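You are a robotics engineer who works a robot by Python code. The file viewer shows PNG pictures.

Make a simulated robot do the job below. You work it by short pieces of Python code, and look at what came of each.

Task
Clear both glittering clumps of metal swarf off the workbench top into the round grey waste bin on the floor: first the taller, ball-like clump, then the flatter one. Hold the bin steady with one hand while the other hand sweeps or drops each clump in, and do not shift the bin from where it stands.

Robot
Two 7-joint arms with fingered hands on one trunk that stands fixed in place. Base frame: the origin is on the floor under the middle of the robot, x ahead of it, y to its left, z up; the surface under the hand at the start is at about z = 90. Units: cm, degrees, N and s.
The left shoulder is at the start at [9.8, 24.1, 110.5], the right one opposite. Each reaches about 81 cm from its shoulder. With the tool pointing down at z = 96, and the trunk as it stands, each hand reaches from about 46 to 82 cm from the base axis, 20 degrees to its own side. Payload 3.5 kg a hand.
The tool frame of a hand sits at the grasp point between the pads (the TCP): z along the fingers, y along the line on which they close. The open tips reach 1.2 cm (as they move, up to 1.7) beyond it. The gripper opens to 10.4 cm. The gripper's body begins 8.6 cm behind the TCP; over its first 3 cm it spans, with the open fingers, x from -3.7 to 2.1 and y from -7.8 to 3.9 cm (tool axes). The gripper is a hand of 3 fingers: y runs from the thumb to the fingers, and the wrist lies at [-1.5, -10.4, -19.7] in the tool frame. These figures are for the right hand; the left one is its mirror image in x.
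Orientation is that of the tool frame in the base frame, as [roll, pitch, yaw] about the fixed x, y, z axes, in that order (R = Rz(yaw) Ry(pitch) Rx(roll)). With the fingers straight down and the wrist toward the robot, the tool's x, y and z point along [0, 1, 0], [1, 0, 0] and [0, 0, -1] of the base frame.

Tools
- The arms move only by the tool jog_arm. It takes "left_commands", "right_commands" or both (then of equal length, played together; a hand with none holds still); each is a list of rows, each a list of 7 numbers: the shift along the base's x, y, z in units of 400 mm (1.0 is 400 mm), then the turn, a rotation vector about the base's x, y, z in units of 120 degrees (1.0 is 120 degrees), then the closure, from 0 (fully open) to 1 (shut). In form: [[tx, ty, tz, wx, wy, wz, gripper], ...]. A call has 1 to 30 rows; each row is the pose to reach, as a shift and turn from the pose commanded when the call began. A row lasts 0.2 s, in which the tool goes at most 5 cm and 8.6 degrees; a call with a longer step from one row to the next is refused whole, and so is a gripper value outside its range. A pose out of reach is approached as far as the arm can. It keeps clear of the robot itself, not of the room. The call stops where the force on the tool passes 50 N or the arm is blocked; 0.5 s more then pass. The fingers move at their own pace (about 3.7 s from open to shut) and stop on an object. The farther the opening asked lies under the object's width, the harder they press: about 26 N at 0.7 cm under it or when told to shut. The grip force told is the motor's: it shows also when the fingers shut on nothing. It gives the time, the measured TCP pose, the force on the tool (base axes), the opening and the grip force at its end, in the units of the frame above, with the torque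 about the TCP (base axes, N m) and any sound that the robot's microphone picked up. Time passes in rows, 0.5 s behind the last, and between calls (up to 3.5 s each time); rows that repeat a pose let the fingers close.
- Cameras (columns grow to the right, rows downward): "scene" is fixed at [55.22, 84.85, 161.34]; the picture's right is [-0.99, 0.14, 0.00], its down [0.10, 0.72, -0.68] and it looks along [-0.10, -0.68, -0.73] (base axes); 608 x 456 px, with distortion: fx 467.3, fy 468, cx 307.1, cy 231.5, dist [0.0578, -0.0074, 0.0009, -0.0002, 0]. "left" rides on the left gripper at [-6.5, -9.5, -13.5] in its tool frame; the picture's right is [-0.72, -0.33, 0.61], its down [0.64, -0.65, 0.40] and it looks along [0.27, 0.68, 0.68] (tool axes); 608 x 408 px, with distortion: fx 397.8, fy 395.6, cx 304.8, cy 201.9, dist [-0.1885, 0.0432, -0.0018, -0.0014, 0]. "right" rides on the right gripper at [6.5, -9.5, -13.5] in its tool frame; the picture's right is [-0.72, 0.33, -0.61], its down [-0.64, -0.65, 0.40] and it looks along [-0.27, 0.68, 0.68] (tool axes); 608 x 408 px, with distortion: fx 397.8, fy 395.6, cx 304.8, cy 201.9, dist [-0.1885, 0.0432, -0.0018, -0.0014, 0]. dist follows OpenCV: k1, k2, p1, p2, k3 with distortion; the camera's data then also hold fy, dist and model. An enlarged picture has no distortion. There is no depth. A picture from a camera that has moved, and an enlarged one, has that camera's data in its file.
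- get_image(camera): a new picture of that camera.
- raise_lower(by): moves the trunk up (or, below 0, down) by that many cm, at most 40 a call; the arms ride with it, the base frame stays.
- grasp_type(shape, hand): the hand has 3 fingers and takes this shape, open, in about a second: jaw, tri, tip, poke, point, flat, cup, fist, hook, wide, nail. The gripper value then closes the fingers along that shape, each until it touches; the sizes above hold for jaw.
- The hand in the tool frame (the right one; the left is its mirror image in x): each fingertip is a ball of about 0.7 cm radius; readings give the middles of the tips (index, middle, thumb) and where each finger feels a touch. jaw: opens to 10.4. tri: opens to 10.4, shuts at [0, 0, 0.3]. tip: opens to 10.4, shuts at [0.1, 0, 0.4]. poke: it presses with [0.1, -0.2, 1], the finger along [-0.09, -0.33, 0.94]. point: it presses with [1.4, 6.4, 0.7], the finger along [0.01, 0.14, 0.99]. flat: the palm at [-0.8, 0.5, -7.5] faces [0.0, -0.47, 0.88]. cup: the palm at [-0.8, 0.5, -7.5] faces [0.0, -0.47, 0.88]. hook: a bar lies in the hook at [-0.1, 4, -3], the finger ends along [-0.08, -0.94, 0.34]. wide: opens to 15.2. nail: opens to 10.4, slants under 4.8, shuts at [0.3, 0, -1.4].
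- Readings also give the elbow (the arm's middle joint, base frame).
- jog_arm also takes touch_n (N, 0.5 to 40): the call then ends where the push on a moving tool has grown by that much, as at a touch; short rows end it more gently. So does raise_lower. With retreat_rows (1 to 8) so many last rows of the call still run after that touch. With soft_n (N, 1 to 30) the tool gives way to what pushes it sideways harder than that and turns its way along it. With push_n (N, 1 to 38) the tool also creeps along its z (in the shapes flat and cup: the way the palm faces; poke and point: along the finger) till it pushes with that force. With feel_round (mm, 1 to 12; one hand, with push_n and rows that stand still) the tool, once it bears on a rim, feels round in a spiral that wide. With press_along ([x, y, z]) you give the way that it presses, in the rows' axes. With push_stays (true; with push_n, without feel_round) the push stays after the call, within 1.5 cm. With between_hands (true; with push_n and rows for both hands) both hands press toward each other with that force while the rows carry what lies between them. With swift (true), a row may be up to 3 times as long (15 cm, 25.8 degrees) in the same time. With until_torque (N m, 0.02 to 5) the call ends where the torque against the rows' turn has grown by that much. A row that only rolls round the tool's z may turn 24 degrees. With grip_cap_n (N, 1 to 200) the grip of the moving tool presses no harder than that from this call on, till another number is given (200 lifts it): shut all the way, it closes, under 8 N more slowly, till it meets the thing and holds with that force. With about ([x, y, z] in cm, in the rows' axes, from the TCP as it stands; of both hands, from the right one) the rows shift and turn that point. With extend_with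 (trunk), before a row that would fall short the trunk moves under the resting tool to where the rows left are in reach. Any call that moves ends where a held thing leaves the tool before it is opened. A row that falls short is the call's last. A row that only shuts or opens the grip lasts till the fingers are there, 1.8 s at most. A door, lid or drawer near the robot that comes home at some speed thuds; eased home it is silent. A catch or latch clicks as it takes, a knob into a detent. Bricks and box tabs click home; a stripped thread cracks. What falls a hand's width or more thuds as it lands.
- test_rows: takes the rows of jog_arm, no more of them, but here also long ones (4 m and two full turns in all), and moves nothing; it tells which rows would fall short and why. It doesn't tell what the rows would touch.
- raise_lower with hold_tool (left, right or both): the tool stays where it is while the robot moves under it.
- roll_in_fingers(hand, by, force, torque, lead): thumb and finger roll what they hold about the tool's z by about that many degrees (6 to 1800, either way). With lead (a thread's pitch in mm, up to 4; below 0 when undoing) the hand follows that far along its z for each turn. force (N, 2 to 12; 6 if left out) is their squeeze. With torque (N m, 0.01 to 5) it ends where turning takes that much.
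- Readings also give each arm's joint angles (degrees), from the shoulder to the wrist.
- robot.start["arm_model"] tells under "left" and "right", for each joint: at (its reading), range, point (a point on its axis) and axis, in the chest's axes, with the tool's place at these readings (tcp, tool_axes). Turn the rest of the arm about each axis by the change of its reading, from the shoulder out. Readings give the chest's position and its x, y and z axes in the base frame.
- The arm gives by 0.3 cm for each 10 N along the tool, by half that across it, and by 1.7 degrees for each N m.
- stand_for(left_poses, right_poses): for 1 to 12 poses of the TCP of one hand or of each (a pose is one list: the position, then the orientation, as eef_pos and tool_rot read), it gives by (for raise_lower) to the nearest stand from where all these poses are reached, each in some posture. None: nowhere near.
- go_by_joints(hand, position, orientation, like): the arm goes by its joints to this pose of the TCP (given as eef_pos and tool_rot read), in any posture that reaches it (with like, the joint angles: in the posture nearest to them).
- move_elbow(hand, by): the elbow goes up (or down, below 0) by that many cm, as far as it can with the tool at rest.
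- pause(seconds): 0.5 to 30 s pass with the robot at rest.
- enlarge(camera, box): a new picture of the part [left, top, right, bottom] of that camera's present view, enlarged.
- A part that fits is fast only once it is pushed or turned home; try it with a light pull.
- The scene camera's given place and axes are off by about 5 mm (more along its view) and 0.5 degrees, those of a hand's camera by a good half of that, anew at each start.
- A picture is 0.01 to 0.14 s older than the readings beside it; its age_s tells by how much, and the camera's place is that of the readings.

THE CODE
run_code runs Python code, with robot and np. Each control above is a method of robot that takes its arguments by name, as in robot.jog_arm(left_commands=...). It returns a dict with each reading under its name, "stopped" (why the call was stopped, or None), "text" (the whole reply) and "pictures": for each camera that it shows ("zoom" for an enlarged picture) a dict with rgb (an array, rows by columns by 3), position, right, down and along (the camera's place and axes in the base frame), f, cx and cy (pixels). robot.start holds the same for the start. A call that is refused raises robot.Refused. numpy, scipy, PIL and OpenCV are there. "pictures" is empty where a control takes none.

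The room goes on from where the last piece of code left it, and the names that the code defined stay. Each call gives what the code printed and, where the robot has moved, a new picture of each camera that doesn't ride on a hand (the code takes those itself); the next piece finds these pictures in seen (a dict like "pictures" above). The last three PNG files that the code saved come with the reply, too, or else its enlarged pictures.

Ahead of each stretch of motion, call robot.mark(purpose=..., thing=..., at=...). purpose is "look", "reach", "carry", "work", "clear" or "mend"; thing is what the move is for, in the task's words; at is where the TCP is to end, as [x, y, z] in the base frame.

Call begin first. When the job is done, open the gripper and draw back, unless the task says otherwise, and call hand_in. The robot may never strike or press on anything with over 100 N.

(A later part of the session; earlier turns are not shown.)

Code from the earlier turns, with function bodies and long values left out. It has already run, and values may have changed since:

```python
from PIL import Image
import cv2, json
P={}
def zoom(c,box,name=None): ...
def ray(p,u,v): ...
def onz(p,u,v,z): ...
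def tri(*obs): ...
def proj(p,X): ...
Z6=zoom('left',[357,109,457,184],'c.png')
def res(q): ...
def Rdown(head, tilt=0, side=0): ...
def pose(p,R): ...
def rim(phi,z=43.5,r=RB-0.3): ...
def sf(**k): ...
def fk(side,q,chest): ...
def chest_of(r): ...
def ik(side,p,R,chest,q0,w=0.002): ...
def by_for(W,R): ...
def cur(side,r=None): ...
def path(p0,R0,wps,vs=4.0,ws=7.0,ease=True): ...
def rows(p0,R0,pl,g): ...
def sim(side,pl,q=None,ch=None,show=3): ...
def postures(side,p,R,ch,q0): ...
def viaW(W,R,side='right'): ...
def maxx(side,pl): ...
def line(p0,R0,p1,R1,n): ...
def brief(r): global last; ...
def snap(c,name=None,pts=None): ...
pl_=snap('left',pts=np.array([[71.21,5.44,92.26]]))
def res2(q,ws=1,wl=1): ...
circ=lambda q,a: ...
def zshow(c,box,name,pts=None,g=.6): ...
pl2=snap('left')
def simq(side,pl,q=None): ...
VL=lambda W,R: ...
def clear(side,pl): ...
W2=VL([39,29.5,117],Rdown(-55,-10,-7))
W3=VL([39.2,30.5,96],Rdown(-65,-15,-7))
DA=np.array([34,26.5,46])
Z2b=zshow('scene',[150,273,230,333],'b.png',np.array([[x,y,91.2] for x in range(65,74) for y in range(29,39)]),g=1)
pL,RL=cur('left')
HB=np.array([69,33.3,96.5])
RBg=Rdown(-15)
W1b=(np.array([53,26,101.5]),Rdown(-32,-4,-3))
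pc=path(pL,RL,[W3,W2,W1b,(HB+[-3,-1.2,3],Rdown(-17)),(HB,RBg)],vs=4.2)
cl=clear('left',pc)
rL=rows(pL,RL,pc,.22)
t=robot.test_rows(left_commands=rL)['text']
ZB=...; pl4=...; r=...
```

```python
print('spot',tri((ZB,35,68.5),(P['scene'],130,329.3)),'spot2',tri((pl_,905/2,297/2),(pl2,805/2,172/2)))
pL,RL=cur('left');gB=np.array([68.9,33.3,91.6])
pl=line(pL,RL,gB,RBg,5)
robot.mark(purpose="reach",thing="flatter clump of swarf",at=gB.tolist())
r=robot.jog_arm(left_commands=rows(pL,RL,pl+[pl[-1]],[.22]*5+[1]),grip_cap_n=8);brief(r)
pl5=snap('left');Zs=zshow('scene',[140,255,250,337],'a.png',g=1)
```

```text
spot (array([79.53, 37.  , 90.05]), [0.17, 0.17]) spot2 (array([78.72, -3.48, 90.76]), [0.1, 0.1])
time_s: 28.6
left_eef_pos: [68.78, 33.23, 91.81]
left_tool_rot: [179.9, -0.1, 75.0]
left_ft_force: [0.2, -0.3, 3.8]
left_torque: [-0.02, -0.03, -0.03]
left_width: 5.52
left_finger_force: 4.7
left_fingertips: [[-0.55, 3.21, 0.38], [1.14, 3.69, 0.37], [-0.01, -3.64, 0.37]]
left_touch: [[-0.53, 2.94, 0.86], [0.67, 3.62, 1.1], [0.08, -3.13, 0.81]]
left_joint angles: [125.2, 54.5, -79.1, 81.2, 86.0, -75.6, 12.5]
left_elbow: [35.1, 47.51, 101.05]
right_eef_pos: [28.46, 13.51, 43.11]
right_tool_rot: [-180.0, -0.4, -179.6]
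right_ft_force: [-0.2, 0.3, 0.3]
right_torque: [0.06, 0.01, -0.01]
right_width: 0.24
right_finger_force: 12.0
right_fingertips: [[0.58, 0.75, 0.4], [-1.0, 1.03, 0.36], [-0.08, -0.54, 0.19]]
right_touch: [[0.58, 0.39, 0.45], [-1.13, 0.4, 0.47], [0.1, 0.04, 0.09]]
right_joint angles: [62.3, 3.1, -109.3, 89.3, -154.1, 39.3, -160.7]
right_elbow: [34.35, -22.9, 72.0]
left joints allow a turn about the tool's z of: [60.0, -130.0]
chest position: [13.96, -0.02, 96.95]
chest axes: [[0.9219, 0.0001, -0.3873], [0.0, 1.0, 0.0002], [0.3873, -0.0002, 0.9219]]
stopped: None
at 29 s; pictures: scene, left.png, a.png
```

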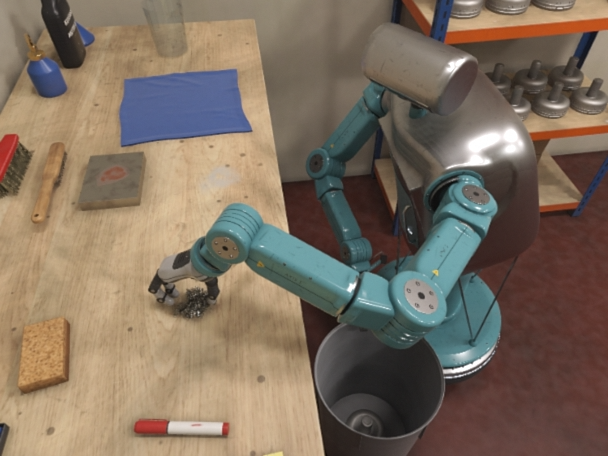

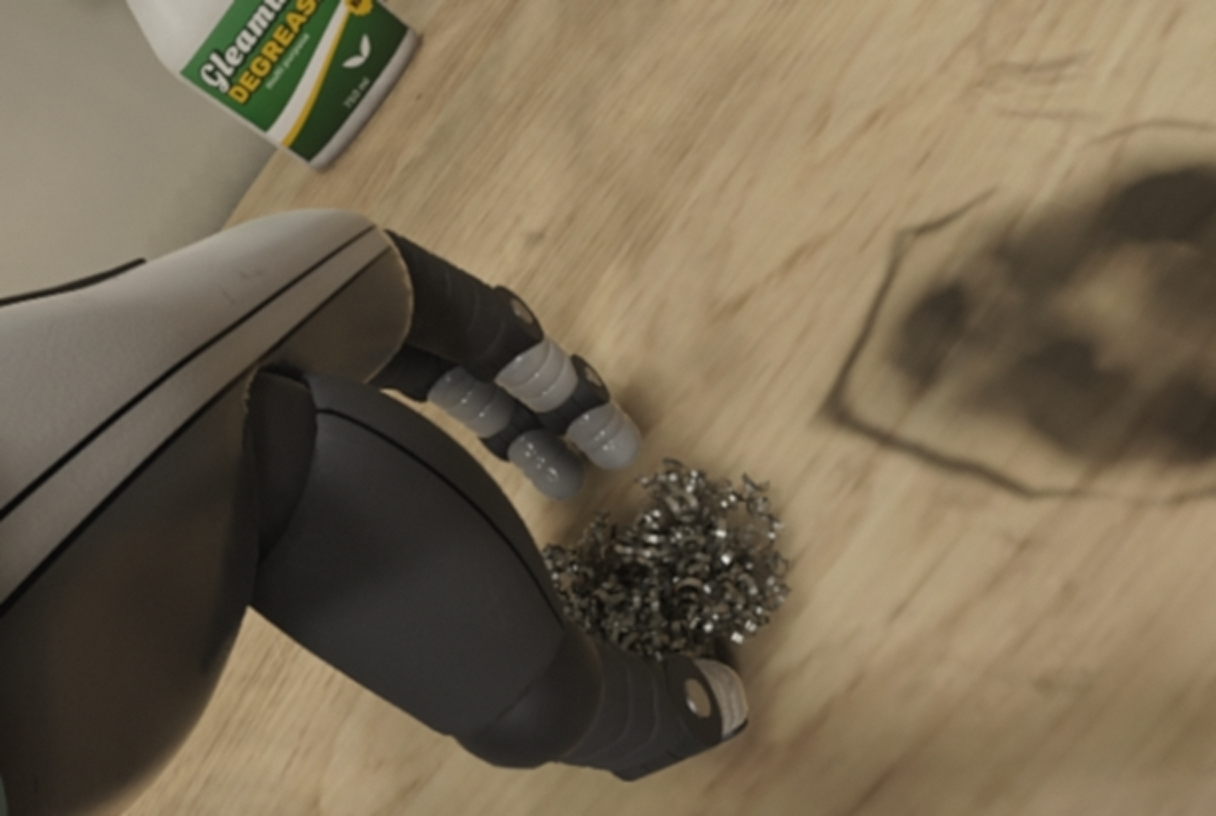

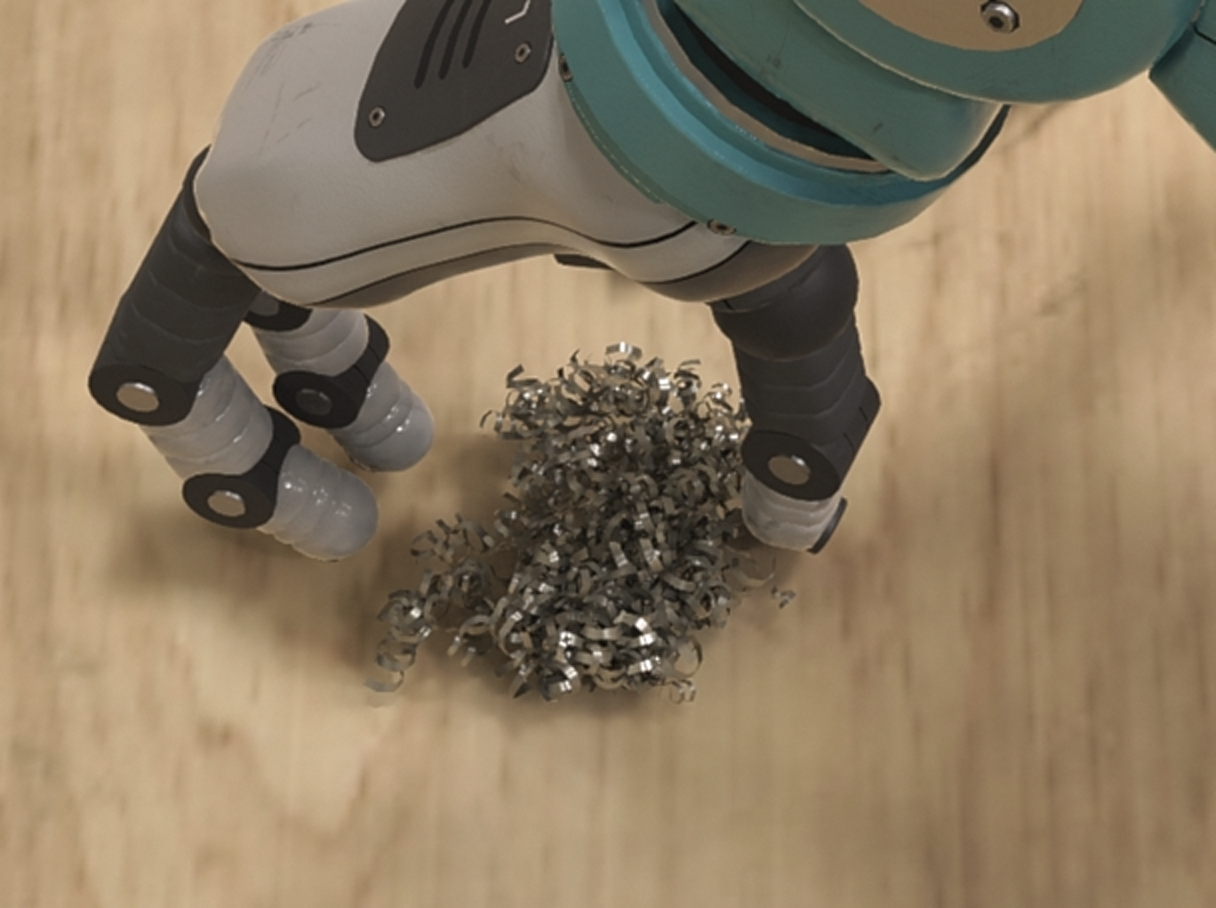

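```python
print('stain corner',tri((pl4,905/2,487/2),(pl5,824/2,414/2),(P['left'],880/2,250/2),(Z2b,695/2,110/2),(P['right'],80/2,124/2)))
print('left only',tri((pl4,905/2,487/2),(pl5,824/2,414/2),(P['left'],880/2,250/2)))
print('spot',tri((ZB,35,68.5),(Z6,49,108)))
ZC=zshow('left',[220,210,420,350],'a.png',g=.8)
# plane sweep stereo between the two close left views
def gray(p):return cv2.cvtColor(np.array(p['rgb']).astype('uint8'),cv2.COLOR_RGB2GRAY).astype('f4')
xs=np.arange(64,74.5,.03);ys=np.arange(28,39,.03);XX,YY=np.meshgrid(xs,ys)
def ortho(p,z,img=None):
    X=np.stack([XX,YY,np.full_like(XX,z)],-1)-np.array(p['position'])
    d=X@np.array(p['along']);u=p['f']*(X@np.array(p['right']))/d+p['cx'];v=p.get('fy',p['f'])*(X@np.array(p['down']))/d+p['cy']
    return cv2.remap(gray(p) if img is None else img,u.astype('f4'),v.astype('f4'),cv2.INTER_LINEAR)
bl=lambda a:cv2.GaussianBlur(a,(0,0),5)
zs=np.arange(89,94.5,.05);S=[]
for z in zs:
    a=ortho(ZB,z);b=ortho(ZC,z);a=a-bl(a);b=b-bl(b)
    S.append(bl(a*b)/np.sqrt(bl(a*a)*bl(b*b)+1e-1))
S=np.array(S);H=zs[S.argmax(0)];Cf=S.max(0)
print('      x:',np.arange(65,73.1,.5))
for y in np.arange(29,38,.5):
    row=[]
    for x in np.arange(65,73.1,.5):
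        m=(abs(XX-x)<.25)&(abs(YY-y)<.25)&(Cf>.75)
        row.append('%4.1f'%(np.median(H[m])-90) if m.sum()>15 else '  . ')
    print(y,' '.join(row))
Image.fromarray(np.hstack([ortho(p,91,np.array(p['rgb']).astype('uint8')) for p in(ZB,ZC,Z2b,Z6)])).save('b.png')
```

```text
stain corner (array([68.39, 28.05, 90.25]), [0.06, 0.05, 0.24, 0.14, 0.12])
left only (array([67.86, 28.09, 91.16]), [0.07, 0.04, 0.07])
spot (array([79.43, 36.84, 90.39]), [0.03, 0.03])
      x: [65.  65.5 66.  66.5 67.  67.5 68.  68.5 69.  69.5 70.  70.5 71.  71.5
 72.  72.5 73. ]
29.0  1.7  1.8  2.0  2.0  0.3  0.3  0.2  0.2  0.1   .    .    .    .    .    .    .    . 
29.5  1.5  1.6  1.7   .   0.3  0.3  0.2  0.1  0.1   .    .    .    .    .    .    .    . 
30.0  1.3  1.4  1.3  0.3  0.2  0.3  0.1   .    .    .   0.2  0.2   .    .    .    .    . 
30.5  1.2  1.1  0.3  0.2  0.1   .    .    .    .    .    .    .    .    .    .    .    . 
31.0  0.9  0.5  0.2  0.2   .    .    .    .    .    .    .    .    .    .    .    .    . 
31.5  0.5  0.3   .    .    .    .    .    .    .    .    .    .    .    .    .    .    . 
32.0  0.3  0.2   .    .    .    .    .    .    .    .    .    .    .    .    .    .    . 
32.5  0.3  0.3  0.1   .    .    .    .    .    .    .    .    .    .    .    .    .    . 
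33.0  0.4  0.2  0.1   .    .    .    .    .    .    .    .    .    .    .    .    .    . 
33.5   .    .    .    .    .    .    .    .    .    .    .    .    .    .    .    .    . 
34.0   .    .    .    .    .    .    .    .    .    .    .    .    .    .    .    .    . 
34.5   .    .    .    .    .    .    .    .    .    .    .    .    .    .    .    .    . 
35.0   .    .    .    .    .    .    .    .    .    .    .    .    .    .    .    .    . 
35.5   .    .    .    .    .    .    .    .    .    .    .    .    .    .    .    .    . 
36.0   .    .    .    .    .    .    .    .    .    .    .    .    .   3.9  3.8  3.6  3.4
36.5   .    .    .    .    .    .    .    .    .    .    .    .    .   3.9  3.9   .    . 
37.0   .    .    .    .    .    .    .    .    .    .    .    .    .    .    .    .    . 
37.5   .    .    .    .    .    .    .    .    .    .    .    .    .    .    .    .    .
at 29 s; pictures: a.png, b.png
```

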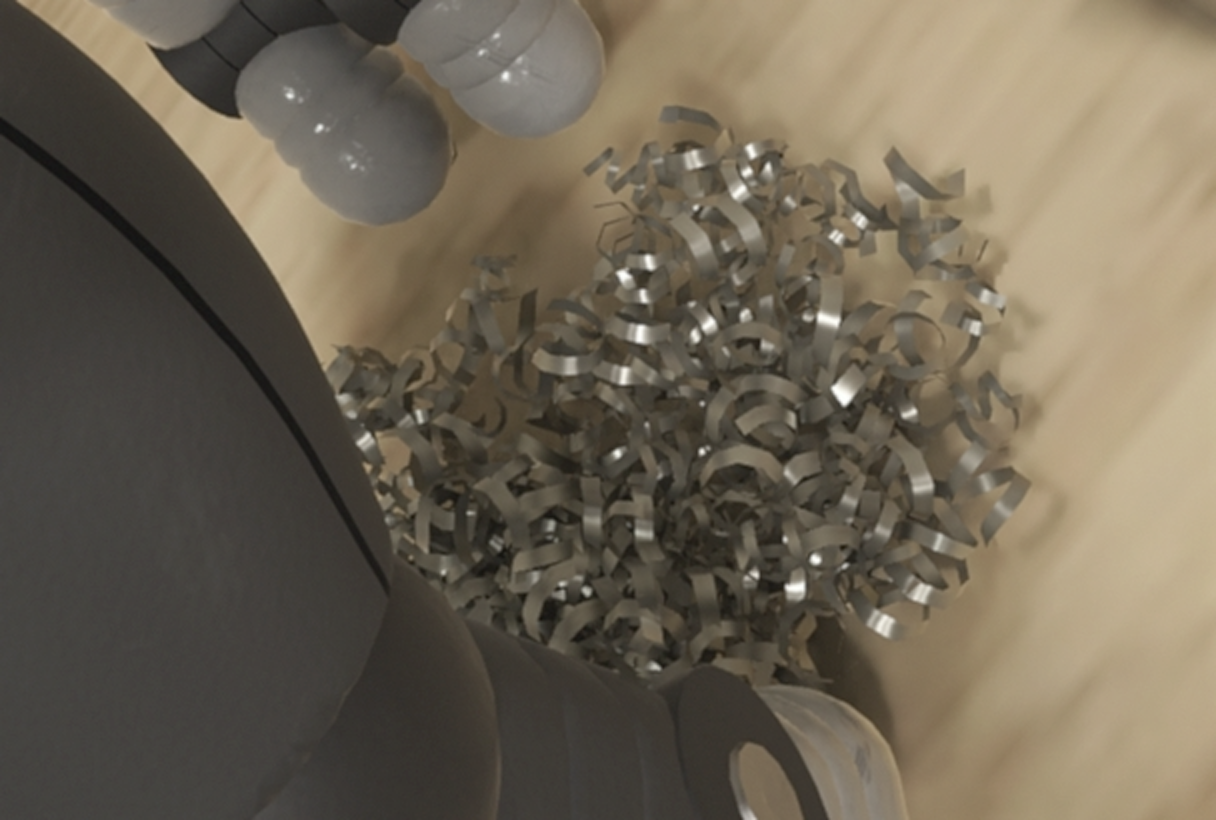

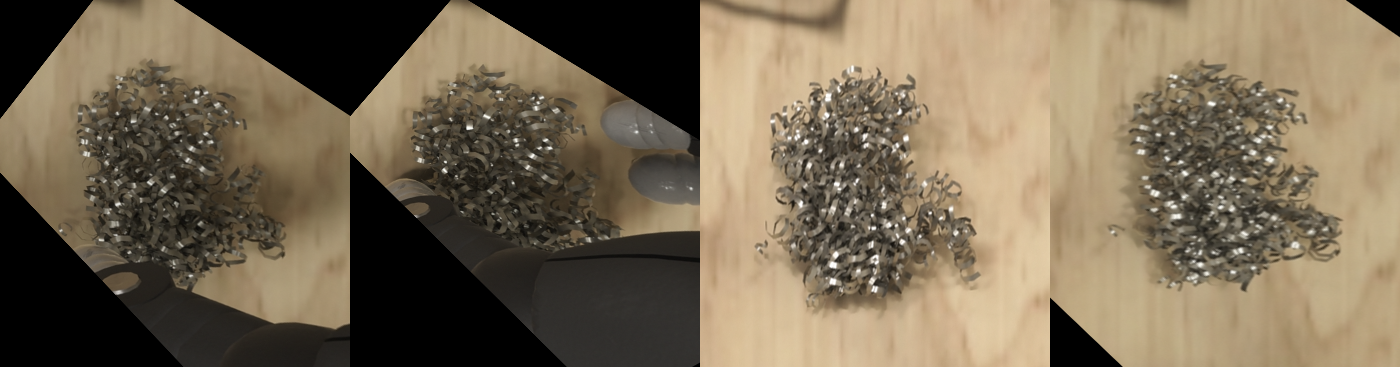

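```python
r=robot.get_image(camera='left');print(r['text'])
Zs2=zshow('scene',[150,273,230,333],'a.png',g=1)
# manual curl matches, before the touch: left close view, left far view, scene
for nm,a,b in [('tail end',(385,395),(180,197)),('far top',(722,135),(335,102)),('far left',(640,172),(303,114)),('mid far',(540,248),(255,148)),('loose',(800,790),(312,312))]:
    print(nm,tri((ZB,a[0]/2,a[1]/2),(Z6,*b)))
print('loose',tri((ZB,400,395),(Z6,312,312),(Z2b,888/2,530/2)))
print('tail',tri((ZB,385/2,395/2),(Z6,180,197),(Z2b,345/2,650/2)))
```

```text
taken
tail end (array([72.07, 35.5 , 91.14]), [0.06, 0.06])
far top (array([70.2 , 30.81, 91.95]), [0.01, 0.01])
far left (array([70.68, 31.62, 91.92]), [0.01, 0.01])
mid far (array([71.71, 33.1 , 91.04]), [0.03, 0.03])
loose (array([65.9 , 34.85, 91.06]), [0.01, 0.01])
loose (array([66.04, 34.97, 90.64]), [0.02, 0.19, 0.21])
tail (array([72.38, 35.66, 90.59]), [0.04, 0.23, 0.26])
at 29 s; pictures: a.png
```

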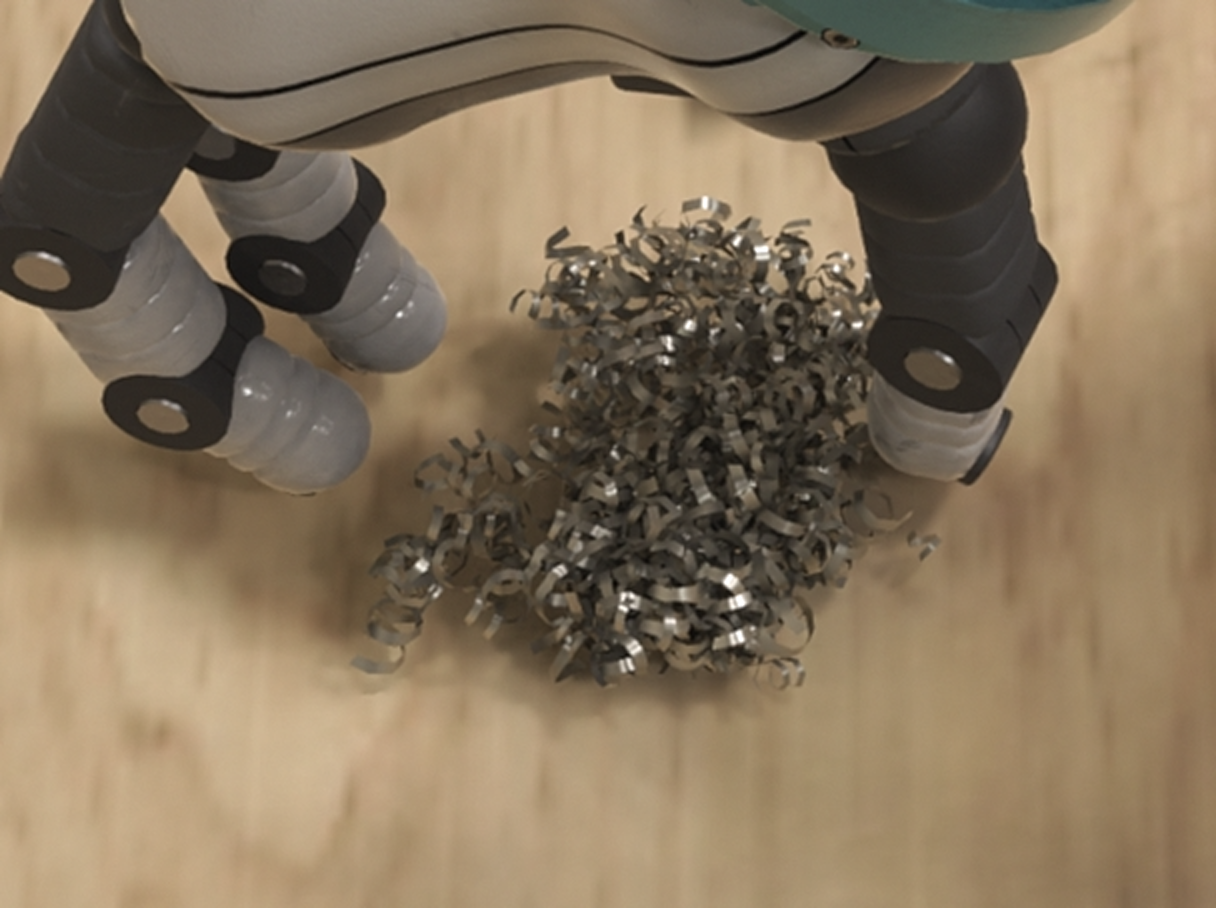

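```python
r=robot.pause(seconds=0.5);brief(r)
```

```text
time_s: 29.1
left_eef_pos: [68.78, 33.22, 91.84]
left_tool_rot: [179.8, -0.1, 74.9]
left_ft_force: [0.4, -0.6, 3.1]
left_mean force: [0.21, -0.94, 3.47]
left_torque: [-0.01, 0.0, 0.04]
left_width: 5.41
left_finger_force: 4.7
left_fingertips: [[-0.55, 3.21, 0.38], [1.14, 3.69, 0.37], [-0.01, -3.64, 0.37]]
left_touch: [[-0.49, 2.92, 0.78], [0.64, 3.43, 1.16], [0.06, -3.12, 0.85]]
left_joint angles: [125.2, 54.5, -79.0, 81.1, 86.0, -75.6, 12.5]
left_elbow: [35.1, 47.51, 101.05]
right_eef_pos: [28.45, 13.51, 43.11]
right_tool_rot: [-180.0, -0.4, -179.6]
right_ft_force: [0.2, 0.0, 0.1]
right_mean force: [0.02, 0.48, 0.26]
right_torque: [0.03, 0.0, -0.05]
right_width: 0.24
right_finger_force: 12.1
right_fingertips: [[0.58, 0.75, 0.4], [-1.0, 1.03, 0.36], [-0.08, -0.54, 0.19]]
right_touch: [[0.53, 0.26, 0.43], [-1.21, 0.47, 0.45], [0.03, 0.01, 0.11]]
right_joint angles: [62.3, 3.1, -109.3, 89.4, -154.1, 39.3, -160.7]
right_elbow: [34.35, -22.9, 72.0]
chest position: [13.96, -0.01, 96.95]
chest axes: [[0.922, 0.0001, -0.3873], [0.0, 1.0, 0.0002], [0.3873, -0.0001, 0.922]]
stopped: None
at 29 s; pictures: scene
```

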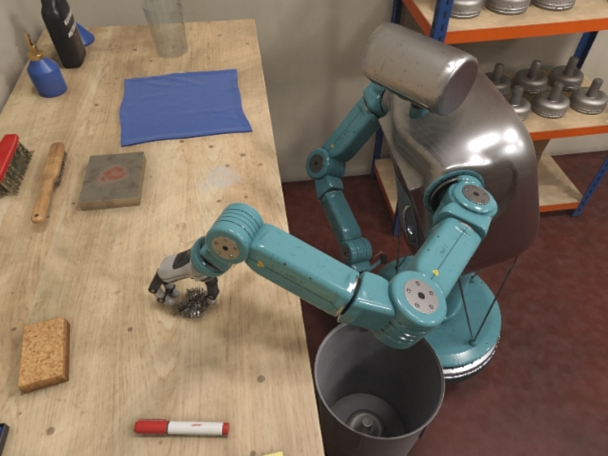

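```python
robot.mark(purpose="mend",thing="flatter clump of swarf",at=[68.9,33.3,91.1])
rL=[[0,0,0,0,0,0,.13]]+[[0,0,-d/40,0,0,0,.13] for d in(.2,.4,.55,.7,.85)]
r=robot.jog_arm(left_commands=rL[:1])
r=robot.jog_arm(left_commands=rL[1:],touch_n=2.5);brief(r)
Zs2=zshow('scene',[140,262,240,337],'a.png',g=1)
```

```text
time_s: 32.2
left_eef_pos: [68.9, 33.2, 91.21]
left_tool_rot: [179.8, -0.2, 74.9]
left_ft_force: [0.3, -0.1, 0.9]
left_torque: [-0.03, -0.06, 0.0]
left_width: 9.03
left_finger_force: 0.1
left_fingertips: [[-0.62, 5.21, 0.35], [1.09, 5.28, 0.44], [-0.01, -5.4, 0.27]]
left_touch: [-, [0.74, 5.43, 1.19], -]
left_joint angles: [124.4, 54.9, -79.0, 81.7, 85.6, -74.9, 12.6]
left_elbow: [34.91, 47.13, 100.54]
right_eef_pos: [28.46, 13.51, 43.1]
right_tool_rot: [-180.0, -0.4, -179.6]
right_ft_force: [0.9, 0.1, 0.5]
right_torque: [0.01, 0.01, 0.01]
right_width: 0.24
right_finger_force: 11.7
right_fingertips: [[0.58, 0.75, 0.4], [-1.0, 1.03, 0.36], [-0.08, -0.54, 0.19]]
right_touch: [[0.67, 0.3, 0.34], [-1.11, 0.57, 0.43], [-0.13, -0.02, 0.1]]
right_joint angles: [62.3, 3.1, -109.3, 89.4, -154.2, 39.3, -160.7]
right_elbow: [34.35, -22.9, 72.0]
left joints allow a turn about the tool's z of: [60.0, -130.0]
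chest position: [13.98, -0.0, 96.94]
chest axes: [[0.9218, 0.0, -0.3876], [0.0, 1.0, 0.0], [0.3876, 0.0, 0.9218]]
stopped in row 5 (left hand): the force on the tool changed by as much as was asked; the commanded pose now lies on the row's line, as far along as the tool got
stopped: stopped in row 5 (left hand): the force on the tool changed by as much as was asked; the commanded pose now lies on the row's line, as far along as the tool got
at 32 s; pictures: scene, a.png
```

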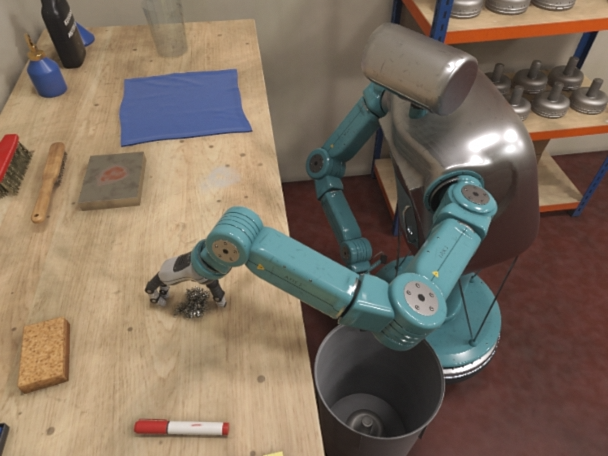

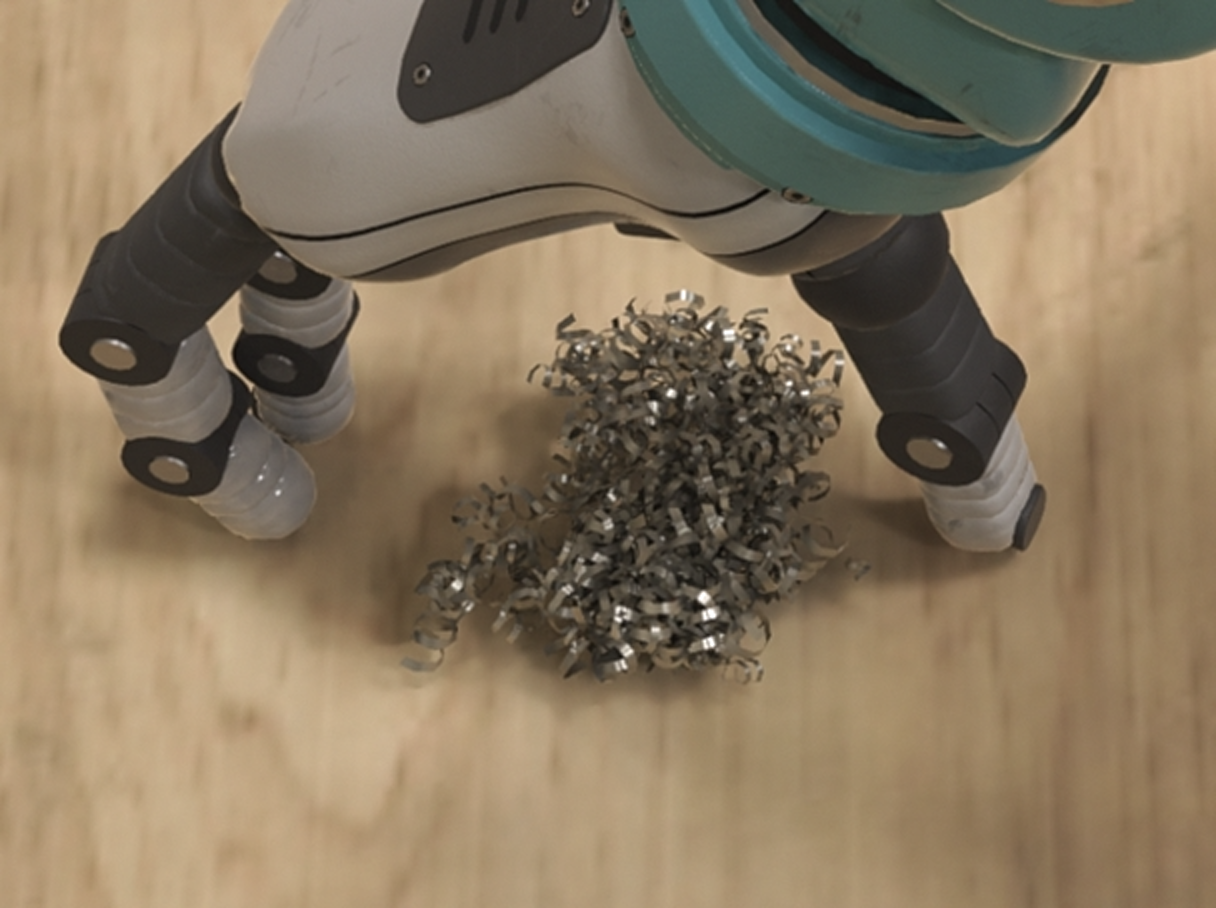

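```python
robot.mark(purpose="reach",thing="flatter clump of swarf",at=[68.9,33.2,91.3])
r=robot.jog_arm(left_commands=[[0,0,.1/40,0,0,0,.2],[0,0,.1/40,0,0,0,1]],grip_cap_n=8);brief(r)
Zs2=zshow('scene',[140,262,240,337],'a.png',g=1)
```

```text
time_s: 33.3
left_eef_pos: [68.83, 33.21, 91.25]
left_tool_rot: [180.0, 0.0, 75.0]
left_ft_force: [0.3, -0.3, 0.4]
left_torque: [0.01, -0.01, 0.01]
left_width: 7.46
left_finger_force: 5.1
left_fingertips: [[-0.53, 4.4, 0.6], [1.13, 4.59, 0.38], [-0.07, -4.04, 0.39]]
left_touch: [[-0.52, 4.02, 0.9], -, [0.07, -3.54, 0.91]]
left_joint angles: [124.5, 54.7, -79.0, 81.6, 85.7, -75.1, 12.6]
left_elbow: [35.15, 47.0, 100.91]
right_eef_pos: [28.46, 13.51, 43.1]
right_tool_rot: [-180.0, -0.4, -179.6]
right_ft_force: [-0.3, 0.1, 0.0]
right_torque: [0.03, 0.05, -0.03]
right_width: 0.24
right_finger_force: 11.7
right_fingertips: [[0.58, 0.75, 0.4], [-1.0, 1.03, 0.36], [-0.08, -0.54, 0.19]]
right_touch: [[0.59, 0.27, 0.5], [-1.18, 0.53, 0.4], [0.12, 0.01, 0.16]]
right_joint angles: [62.3, 3.1, -109.3, 89.4, -154.2, 39.3, -160.7]
right_elbow: [34.35, -22.9, 72.0]
left joints allow a turn about the tool's z of: [60.0, -130.0]
chest position: [13.98, -0.0, 96.94]
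chest axes: [[0.9218, 0.0, -0.3876], [0.0, 1.0, 0.0], [0.3876, 0.0, 0.9218]]
stopped: None
at 33 s; pictures: scene, a.png
```

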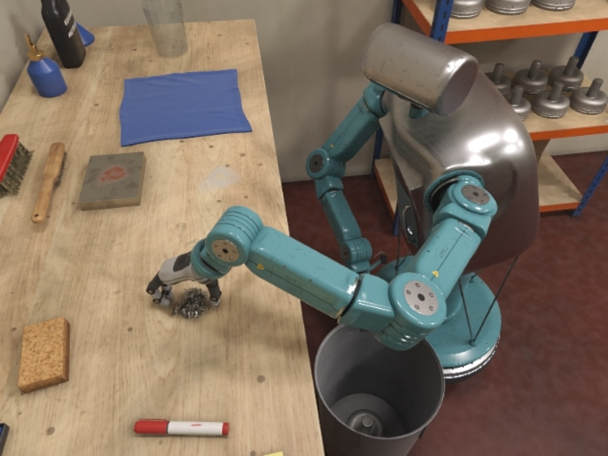

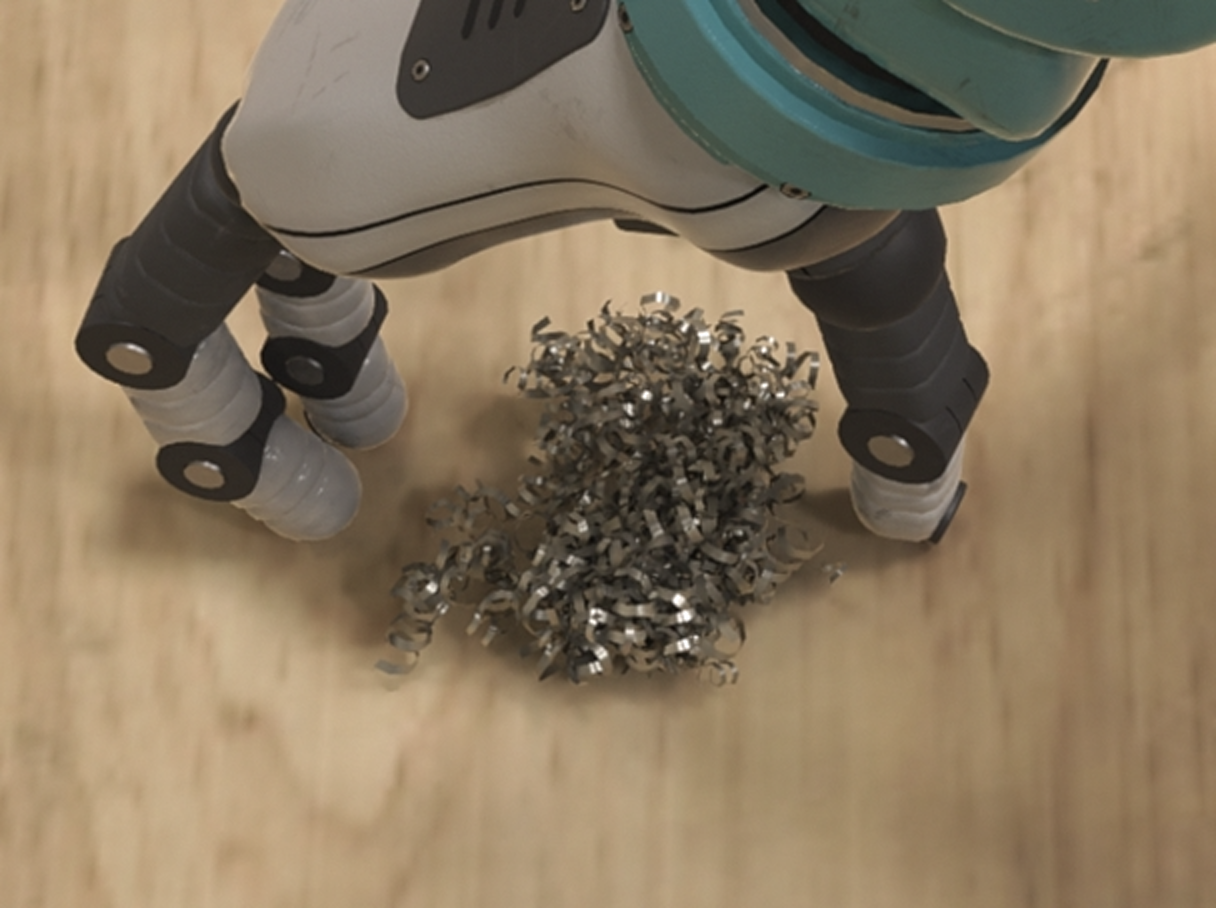

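```python
robot.mark(purpose="carry",thing="flatter clump of swarf",at=[68.5,33.2,94])
r=robot.jog_arm(left_commands=[[-x/40,0,d/40,0,0,0,1] for x,d in((0,.3),(0,.9),(.1,1.8),(.4,2.7))]);brief(r)
Zs2=zshow('scene',[140,255,240,330],'a.png',g=1);pl5=snap('left')
```

```text
time_s: 34.4
left_eef_pos: [68.61, 33.31, 93.65]
left_tool_rot: [179.9, 0.0, 75.0]
left_ft_force: [-0.1, 1.0, 0.1]
left_torque: [-0.03, -0.01, 0.0]
left_width: 5.32
left_finger_force: 0.1
left_fingertips: [[-0.58, 3.53, 0.42], [1.1, 3.47, 0.35], [-0.02, -3.22, 0.26]]
left_joint angles: [126.6, 53.6, -77.8, 79.6, 86.4, -78.1, 11.8]
left_elbow: [35.32, 46.96, 101.35]
right_eef_pos: [28.47, 13.51, 43.09]
right_tool_rot: [-180.0, -0.4, -179.6]
right_ft_force: [0.1, 0.2, -0.3]
right_torque: [0.03, 0.0, 0.01]
right_width: 0.32
right_finger_force: 11.9
right_fingertips: [[0.58, 0.75, 0.4], [-0.98, 0.98, 0.36], [-0.08, -0.54, 0.19]]
right_touch: [[0.58, 0.38, 0.4], [-1.13, 0.57, 0.41], [0.07, 0.04, 0.09]]
right_joint angles: [62.3, 3.1, -109.3, 89.3, -154.1, 39.2, -160.7]
right_elbow: [34.35, -22.9, 72.0]
left joints allow a turn about the tool's z of: [60.0, -120.0]
chest position: [13.98, -0.0, 96.95]
chest axes: [[0.9219, 0.0, -0.3875], [0.0, 1.0, 0.0], [0.3875, 0.0, 0.9219]]
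stopped in row 4 (left hand): the held thing left the tool; the commanded pose is now the measured one
stopped: stopped in row 4 (left hand): the held thing left the tool; the commanded pose is now the measured one
at 35 s; pictures: scene, a.png, left.png
```

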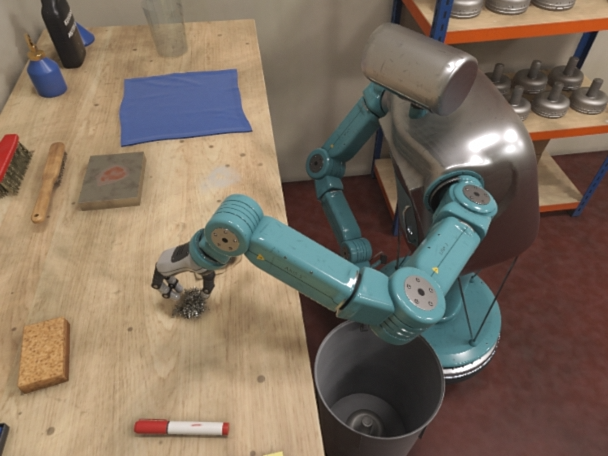

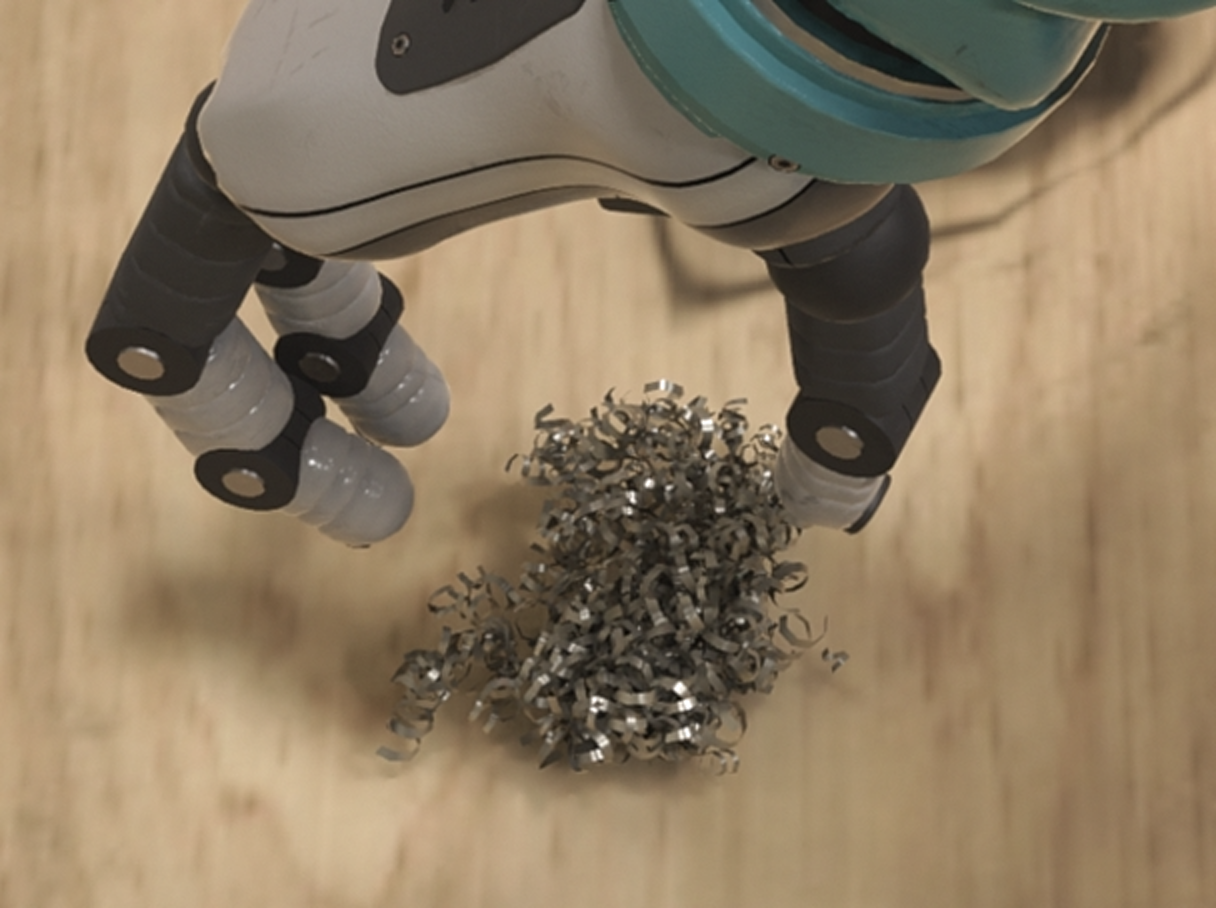

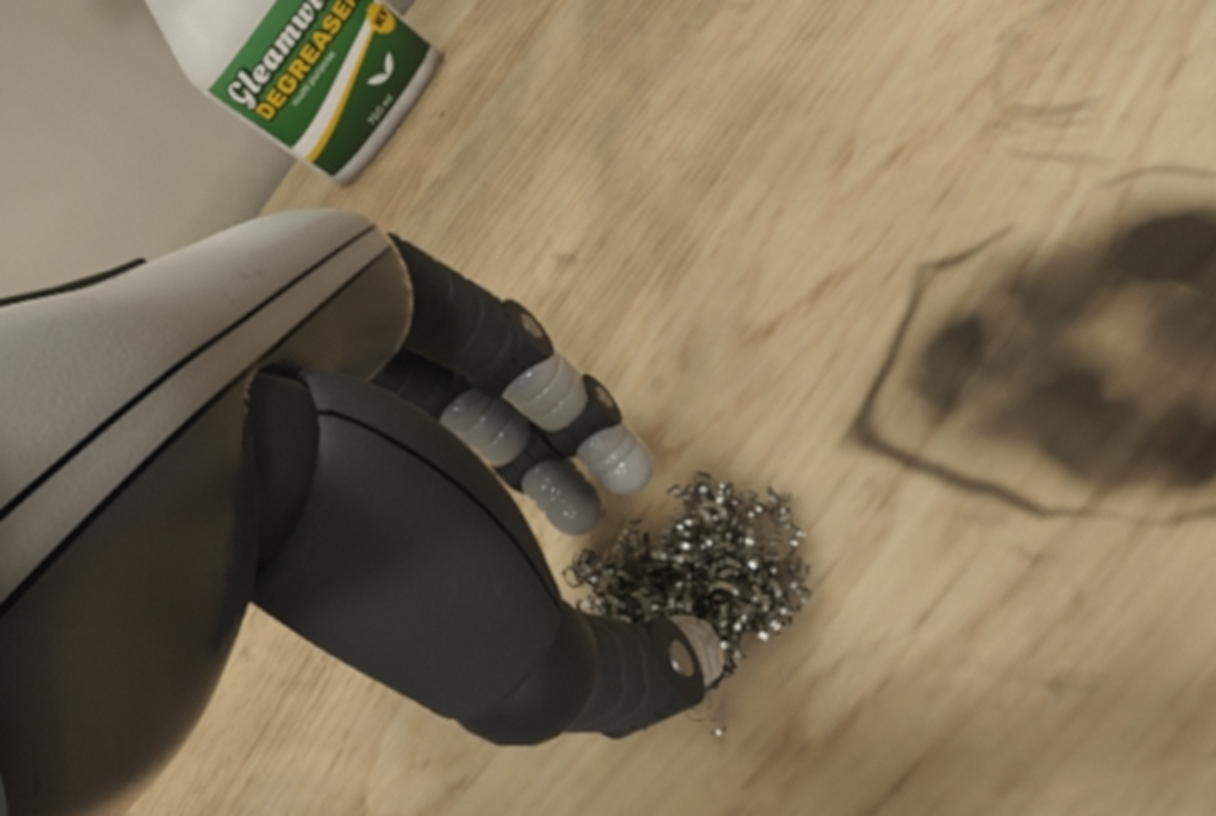

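```python
print('shift',onz(Zs2,835/2,658/2,90.6)-onz(Z2b,888/2,530/2,90.6),onz(Zs2,400/2,752/2,90.4)-onz(Z2b,345/2,660/2,90.4))
print('edge left cam',[onz(P['left'],u/2,v/2,90)[:2] for u,v in[(1205,303),(1000,463),(850,577),(720,672)]])
print('edge right cam',[onz(P['right'],u/2,v/2,90)[:2] for u,v in[(5,542),(200,680),(390,810)]])
ZE=zshow('scene',[270,270,350,330],'a.png',np.array([[49.5,y,90] for y in range(25,45)]),g=1)
im=cv2.resize(np.array(P['left']['rgb']).astype('uint8'),None,fx=4,fy=4,interpolation=cv2.INTER_CUBIC)
for u,v in proj(P['left'],np.array([[49.5,y,z] for y in range(20,50,2) for z in (90,86)])): cv2.circle(im,(int(4*u+2),int(4*v+2)),2,(255,0,0),-1)
Image.fromarray(im[700:1500,1350:2430]).save('b.png')
pL,RL=cur('left')
for hd,hp,tl in [(-15,-20,98),(-15,-30,98),(0,-20,98),(-15,-20,90)]:
    Rg=Rdown(hd);g0=np.array([69.15,33.8,91.35]);g1=g0-Rg.apply([0,1,0])*(69.15-50.9)/np.cos(np.radians(hd))
    yP=g1[1]+0.7
    pc=path(pL,RL,[(g0,Rg),(g1,Rg)],ease=False)+path(g1,Rg,[([47.5,yP,91.8],Rdown((hd+hp)/2,40)),([46.8,yP,91.3],Rdown(hp,80)),([48,yP,91.2],Rdown(hp,tl))],ws=8,ease=False)
    print(hd,hp,tl,len(pc),g1);sim('left',pc,show=2)
    print(robot.test_rows(left_commands=rows(pL,RL,pc,.2))['text'])
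```

```text
shift [-0.05  0.3   0.  ] [-0.05  0.12  0.  ]
edge left cam [array([49.93, 17.01]), array([50.52, 31.72]), array([50.6 , 42.82]), array([50.54, 53.21])]
edge right cam [array([49.54, 14.63]), array([49.77,  4.6 ]), array([49.49, -6.04])]
-15 -20 98 19 [50.9  38.69 91.35]
0 [68. 35. 91.] [124.  56. -78.  81.  86. -76.  11.] el [ 34.  48. 101.] wr [ 59.  39. 111.] 0.0
2 [62. 37. 91.] [125.  70. -77.  98.  89. -78.  14.] el [ 29.  51. 100.] wr [ 52.  41. 111.] 0.0
4 [54. 38. 91.] [126.  82. -75. 112.  92. -80.  17.] el [22. 54. 99.] wr [ 45.  42. 111.] 0.0
6 [50. 39. 92.] [128.  96. -75. 123.  95. -73.  15.] el [15. 54. 97.] wr [ 38.  44. 110.] 0.0
8 [49. 39. 92.] [130. 110. -80. 132.  96. -54.   9.] el [ 8. 53. 94.] wr [ 32.  46. 106.] 0.0
10 [48. 39. 92.] [135. 123. -91. 137.  98. -37.  -3.] el [ 3. 51. 91.] wr [ 29.  47. 101.] 0.0
12 [47. 39. 92.] [ 148.  134. -107.  138.  108.  -27.  -25.] el [ 1. 48. 84.] wr [27. 48. 95.] 0.0
14 [47. 39. 91.] [ 165.  147. -121.  136.  124.  -29.  -53.] el [ 2. 43. 76.] wr [26. 48. 89.] 0.0
16 [47. 39. 91.] [ 165.  147. -131.  130.  164.  -28.  -99.] el [ 3. 42. 76.] wr [28. 49. 84.] 1.3
18 [48. 39. 91.] [ 170.  147. -132.  128.  164.  -29.  -99.] el [ 4. 42. 75.] wr [30. 49. 85.] 7.1
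every row is in reach
left fingertips at the last pose, as now bent (base frame): [[48.2, 38.7, 92.0], [48.8, 40.2, 91.8], [48.5, 39.2, 89.7]]
-15 -30 98 19 [50.9  38.69 91.35]
0 [68. 35. 91.] [124.  56. -78.  81.  86. -76.  11.] el [ 34.  48. 101.] wr [ 59.  39. 111.] 0.0
2 [62. 37. 91.] [125.  70. -77.  98.  89. -78.  14.] el [ 29.  51. 100.] wr [ 52.  41. 111.] 0.0
4 [54. 38. 91.] [126.  82. -75. 112.  92. -80.  17.] el [22. 54. 99.] wr [ 45.  42. 111.] 0.0
6 [50. 39. 92.] [128.  96. -75. 123.  96. -72.  14.] el [15. 54. 97.] wr [ 38.  44. 110.] 0.0
8 [49. 39. 92.] [131. 110. -81. 130.  99. -54.   3.] el [ 8. 53. 94.] wr [ 33.  46. 106.] 0.0
10 [48. 39. 92.] [138. 122. -93. 133. 108. -39. -14.] el [ 4. 51. 90.] wr [ 29.  48. 101.] 0.0
12 [47. 39. 92.] [ 154.  132. -110.  132.  121.  -35.  -38.] el [ 3. 48. 83.] wr [28. 50. 95.] 0.0
14 [47. 39. 91.] [ 170.  144. -122.  128.  132.  -41.  -58.] el [ 5. 44. 76.] wr [28. 51. 89.] 0.0
16 [47. 39. 91.] [ 170.  147. -131.  123.  161.  -41.  -91.] el [ 4. 42. 75.] wr [30. 51. 83.] 0.0
18 [48. 39. 91.] [ 170.  147. -131.  125.  164.  -38.  -93.] el [ 4. 42. 75.] wr [30. 50. 84.] 7.0
every row is in reach
left fingertips at the last pose, as now bent (base frame): [[48.1, 38.6, 92.0], [48.9, 40.1, 91.8], [48.5, 39.1, 89.7]]
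0 -20 98 20 [50.9  33.8  91.35]
0 [69. 34. 93.] [126.  54. -79.  82.  82. -78.  20.] el [ 35.  47. 101.] wr [ 59.  37. 112.] 0.0
2 [66. 34. 91.] [126.  59. -80.  93.  77. -80.  34.] el [ 33.  48. 101.] wr [ 56.  35. 111.] 0.0
4 [59. 34. 91.] [128.  70. -79. 112.  80. -84.  41.] el [ 28.  51. 100.] wr [ 48.  35. 111.] 0.0
6 [51. 34. 91.] [131.  81. -76. 127.  85. -88.  46.] el [23. 53. 99.] wr [ 40.  35. 111.] 0.0
8 [49. 34. 92.] [131.  96. -76. 140.  79. -73.  44.] el [16. 54. 97.] wr [ 34.  37. 108.] 0.0
10 [48. 34. 92.] [125. 110. -77. 144.  76. -49.  35.] el [ 8. 53. 95.] wr [ 31.  40. 105.] 1.8
12 [47. 35. 92.] [ 97. 125. -74. 144.  40.  -6.  59.] el [  2.  50. 101.] wr [29. 44. 99.] 3.2
14 [47. 35. 92.] [ 133.  131. -111.  144.  -10.    3.   89.] el [-0. 49. 89.] wr [27. 44. 92.] 2.1
16 [47. 35. 91.] [ 156.  146. -132.  143.  -19.   14.   83.] el [-0. 43. 79.] wr [27. 43. 86.] 0.0
18 [47. 35. 91.] [ 162.  147. -145.  134.   16.   29.   38.] el [ 2. 42. 76.] wr [29. 43. 81.] 0.0
19 [48. 35. 91.] [ 165.  147. -147.  131.   19.   35.   36.] el [ 3. 42. 75.] wr [30. 44. 80.] 1.9
left hand would fall short: row 11, 12, 13, 14, 15, 16, 17, 18, 19, 20 (row 11: joint 4 at its end (1 is at the shoulder); short by 0.8 cm and 9.0 degrees; another posture of the arm reaches the last pose; with extend_with the robot looks for a place from which the rows are in reach)
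left fingertips at the last pose, as now bent (base frame): [[48.2, 33.8, 92.0], [48.8, 35.3, 91.8], [48.5, 34.3, 89.7]]
-15 -20 90 18 [50.9  38.69 91.35]
0 [68. 35. 91.] [124.  56. -78.  81.  86. -76.  11.] el [ 34.  48. 101.] wr [ 59.  39. 111.] 0.0
2 [62. 37. 91.] [125.  70. -77.  98.  89. -78.  14.] el [ 29.  51. 100.] wr [ 52.  41. 111.] 0.0
4 [54. 38. 91.] [126.  82. -75. 112.  92. -80.  17.] el [22. 54. 99.] wr [ 45.  42. 111.] 0.0
6 [50. 39. 92.] [128.  96. -75. 123.  95. -73.  15.] el [15. 54. 97.] wr [ 38.  44. 110.] 0.0
8 [49. 39. 92.] [130. 110. -80. 132.  96. -54.   9.] el [ 8. 53. 94.] wr [ 32.  46. 106.] 0.0
10 [48. 39. 92.] [135. 123. -91. 137.  98. -37.  -3.] el [ 3. 51. 91.] wr [ 29.  47. 101.] 0.0
12 [47. 39. 92.] [ 148.  134. -107.  138.  108.  -27.  -25.] el [ 1. 48. 85.] wr [27. 48. 95.] 0.0
14 [47. 39. 91.] [ 165.  147. -121.  136.  123.  -30.  -52.] el [ 2. 43. 76.] wr [26. 48. 89.] 0.0
16 [47. 39. 91.] [ 165.  147. -131.  130.  164.  -28.  -99.] el [ 2. 42. 76.] wr [28. 48. 84.] 1.1
17 [48. 39. 91.] [ 170.  147. -134.  127.  164.  -29. -100.] el [ 4. 42. 75.] wr [30. 49. 84.] 3.3
every row is in reach
left fingertips at the last pose, as now bent (base frame): [[48.3, 38.6, 91.9], [48.9, 40.2, 91.7], [48.3, 39.2, 89.7]]
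at 36 s; pictures: scene, a.png, b.png
```

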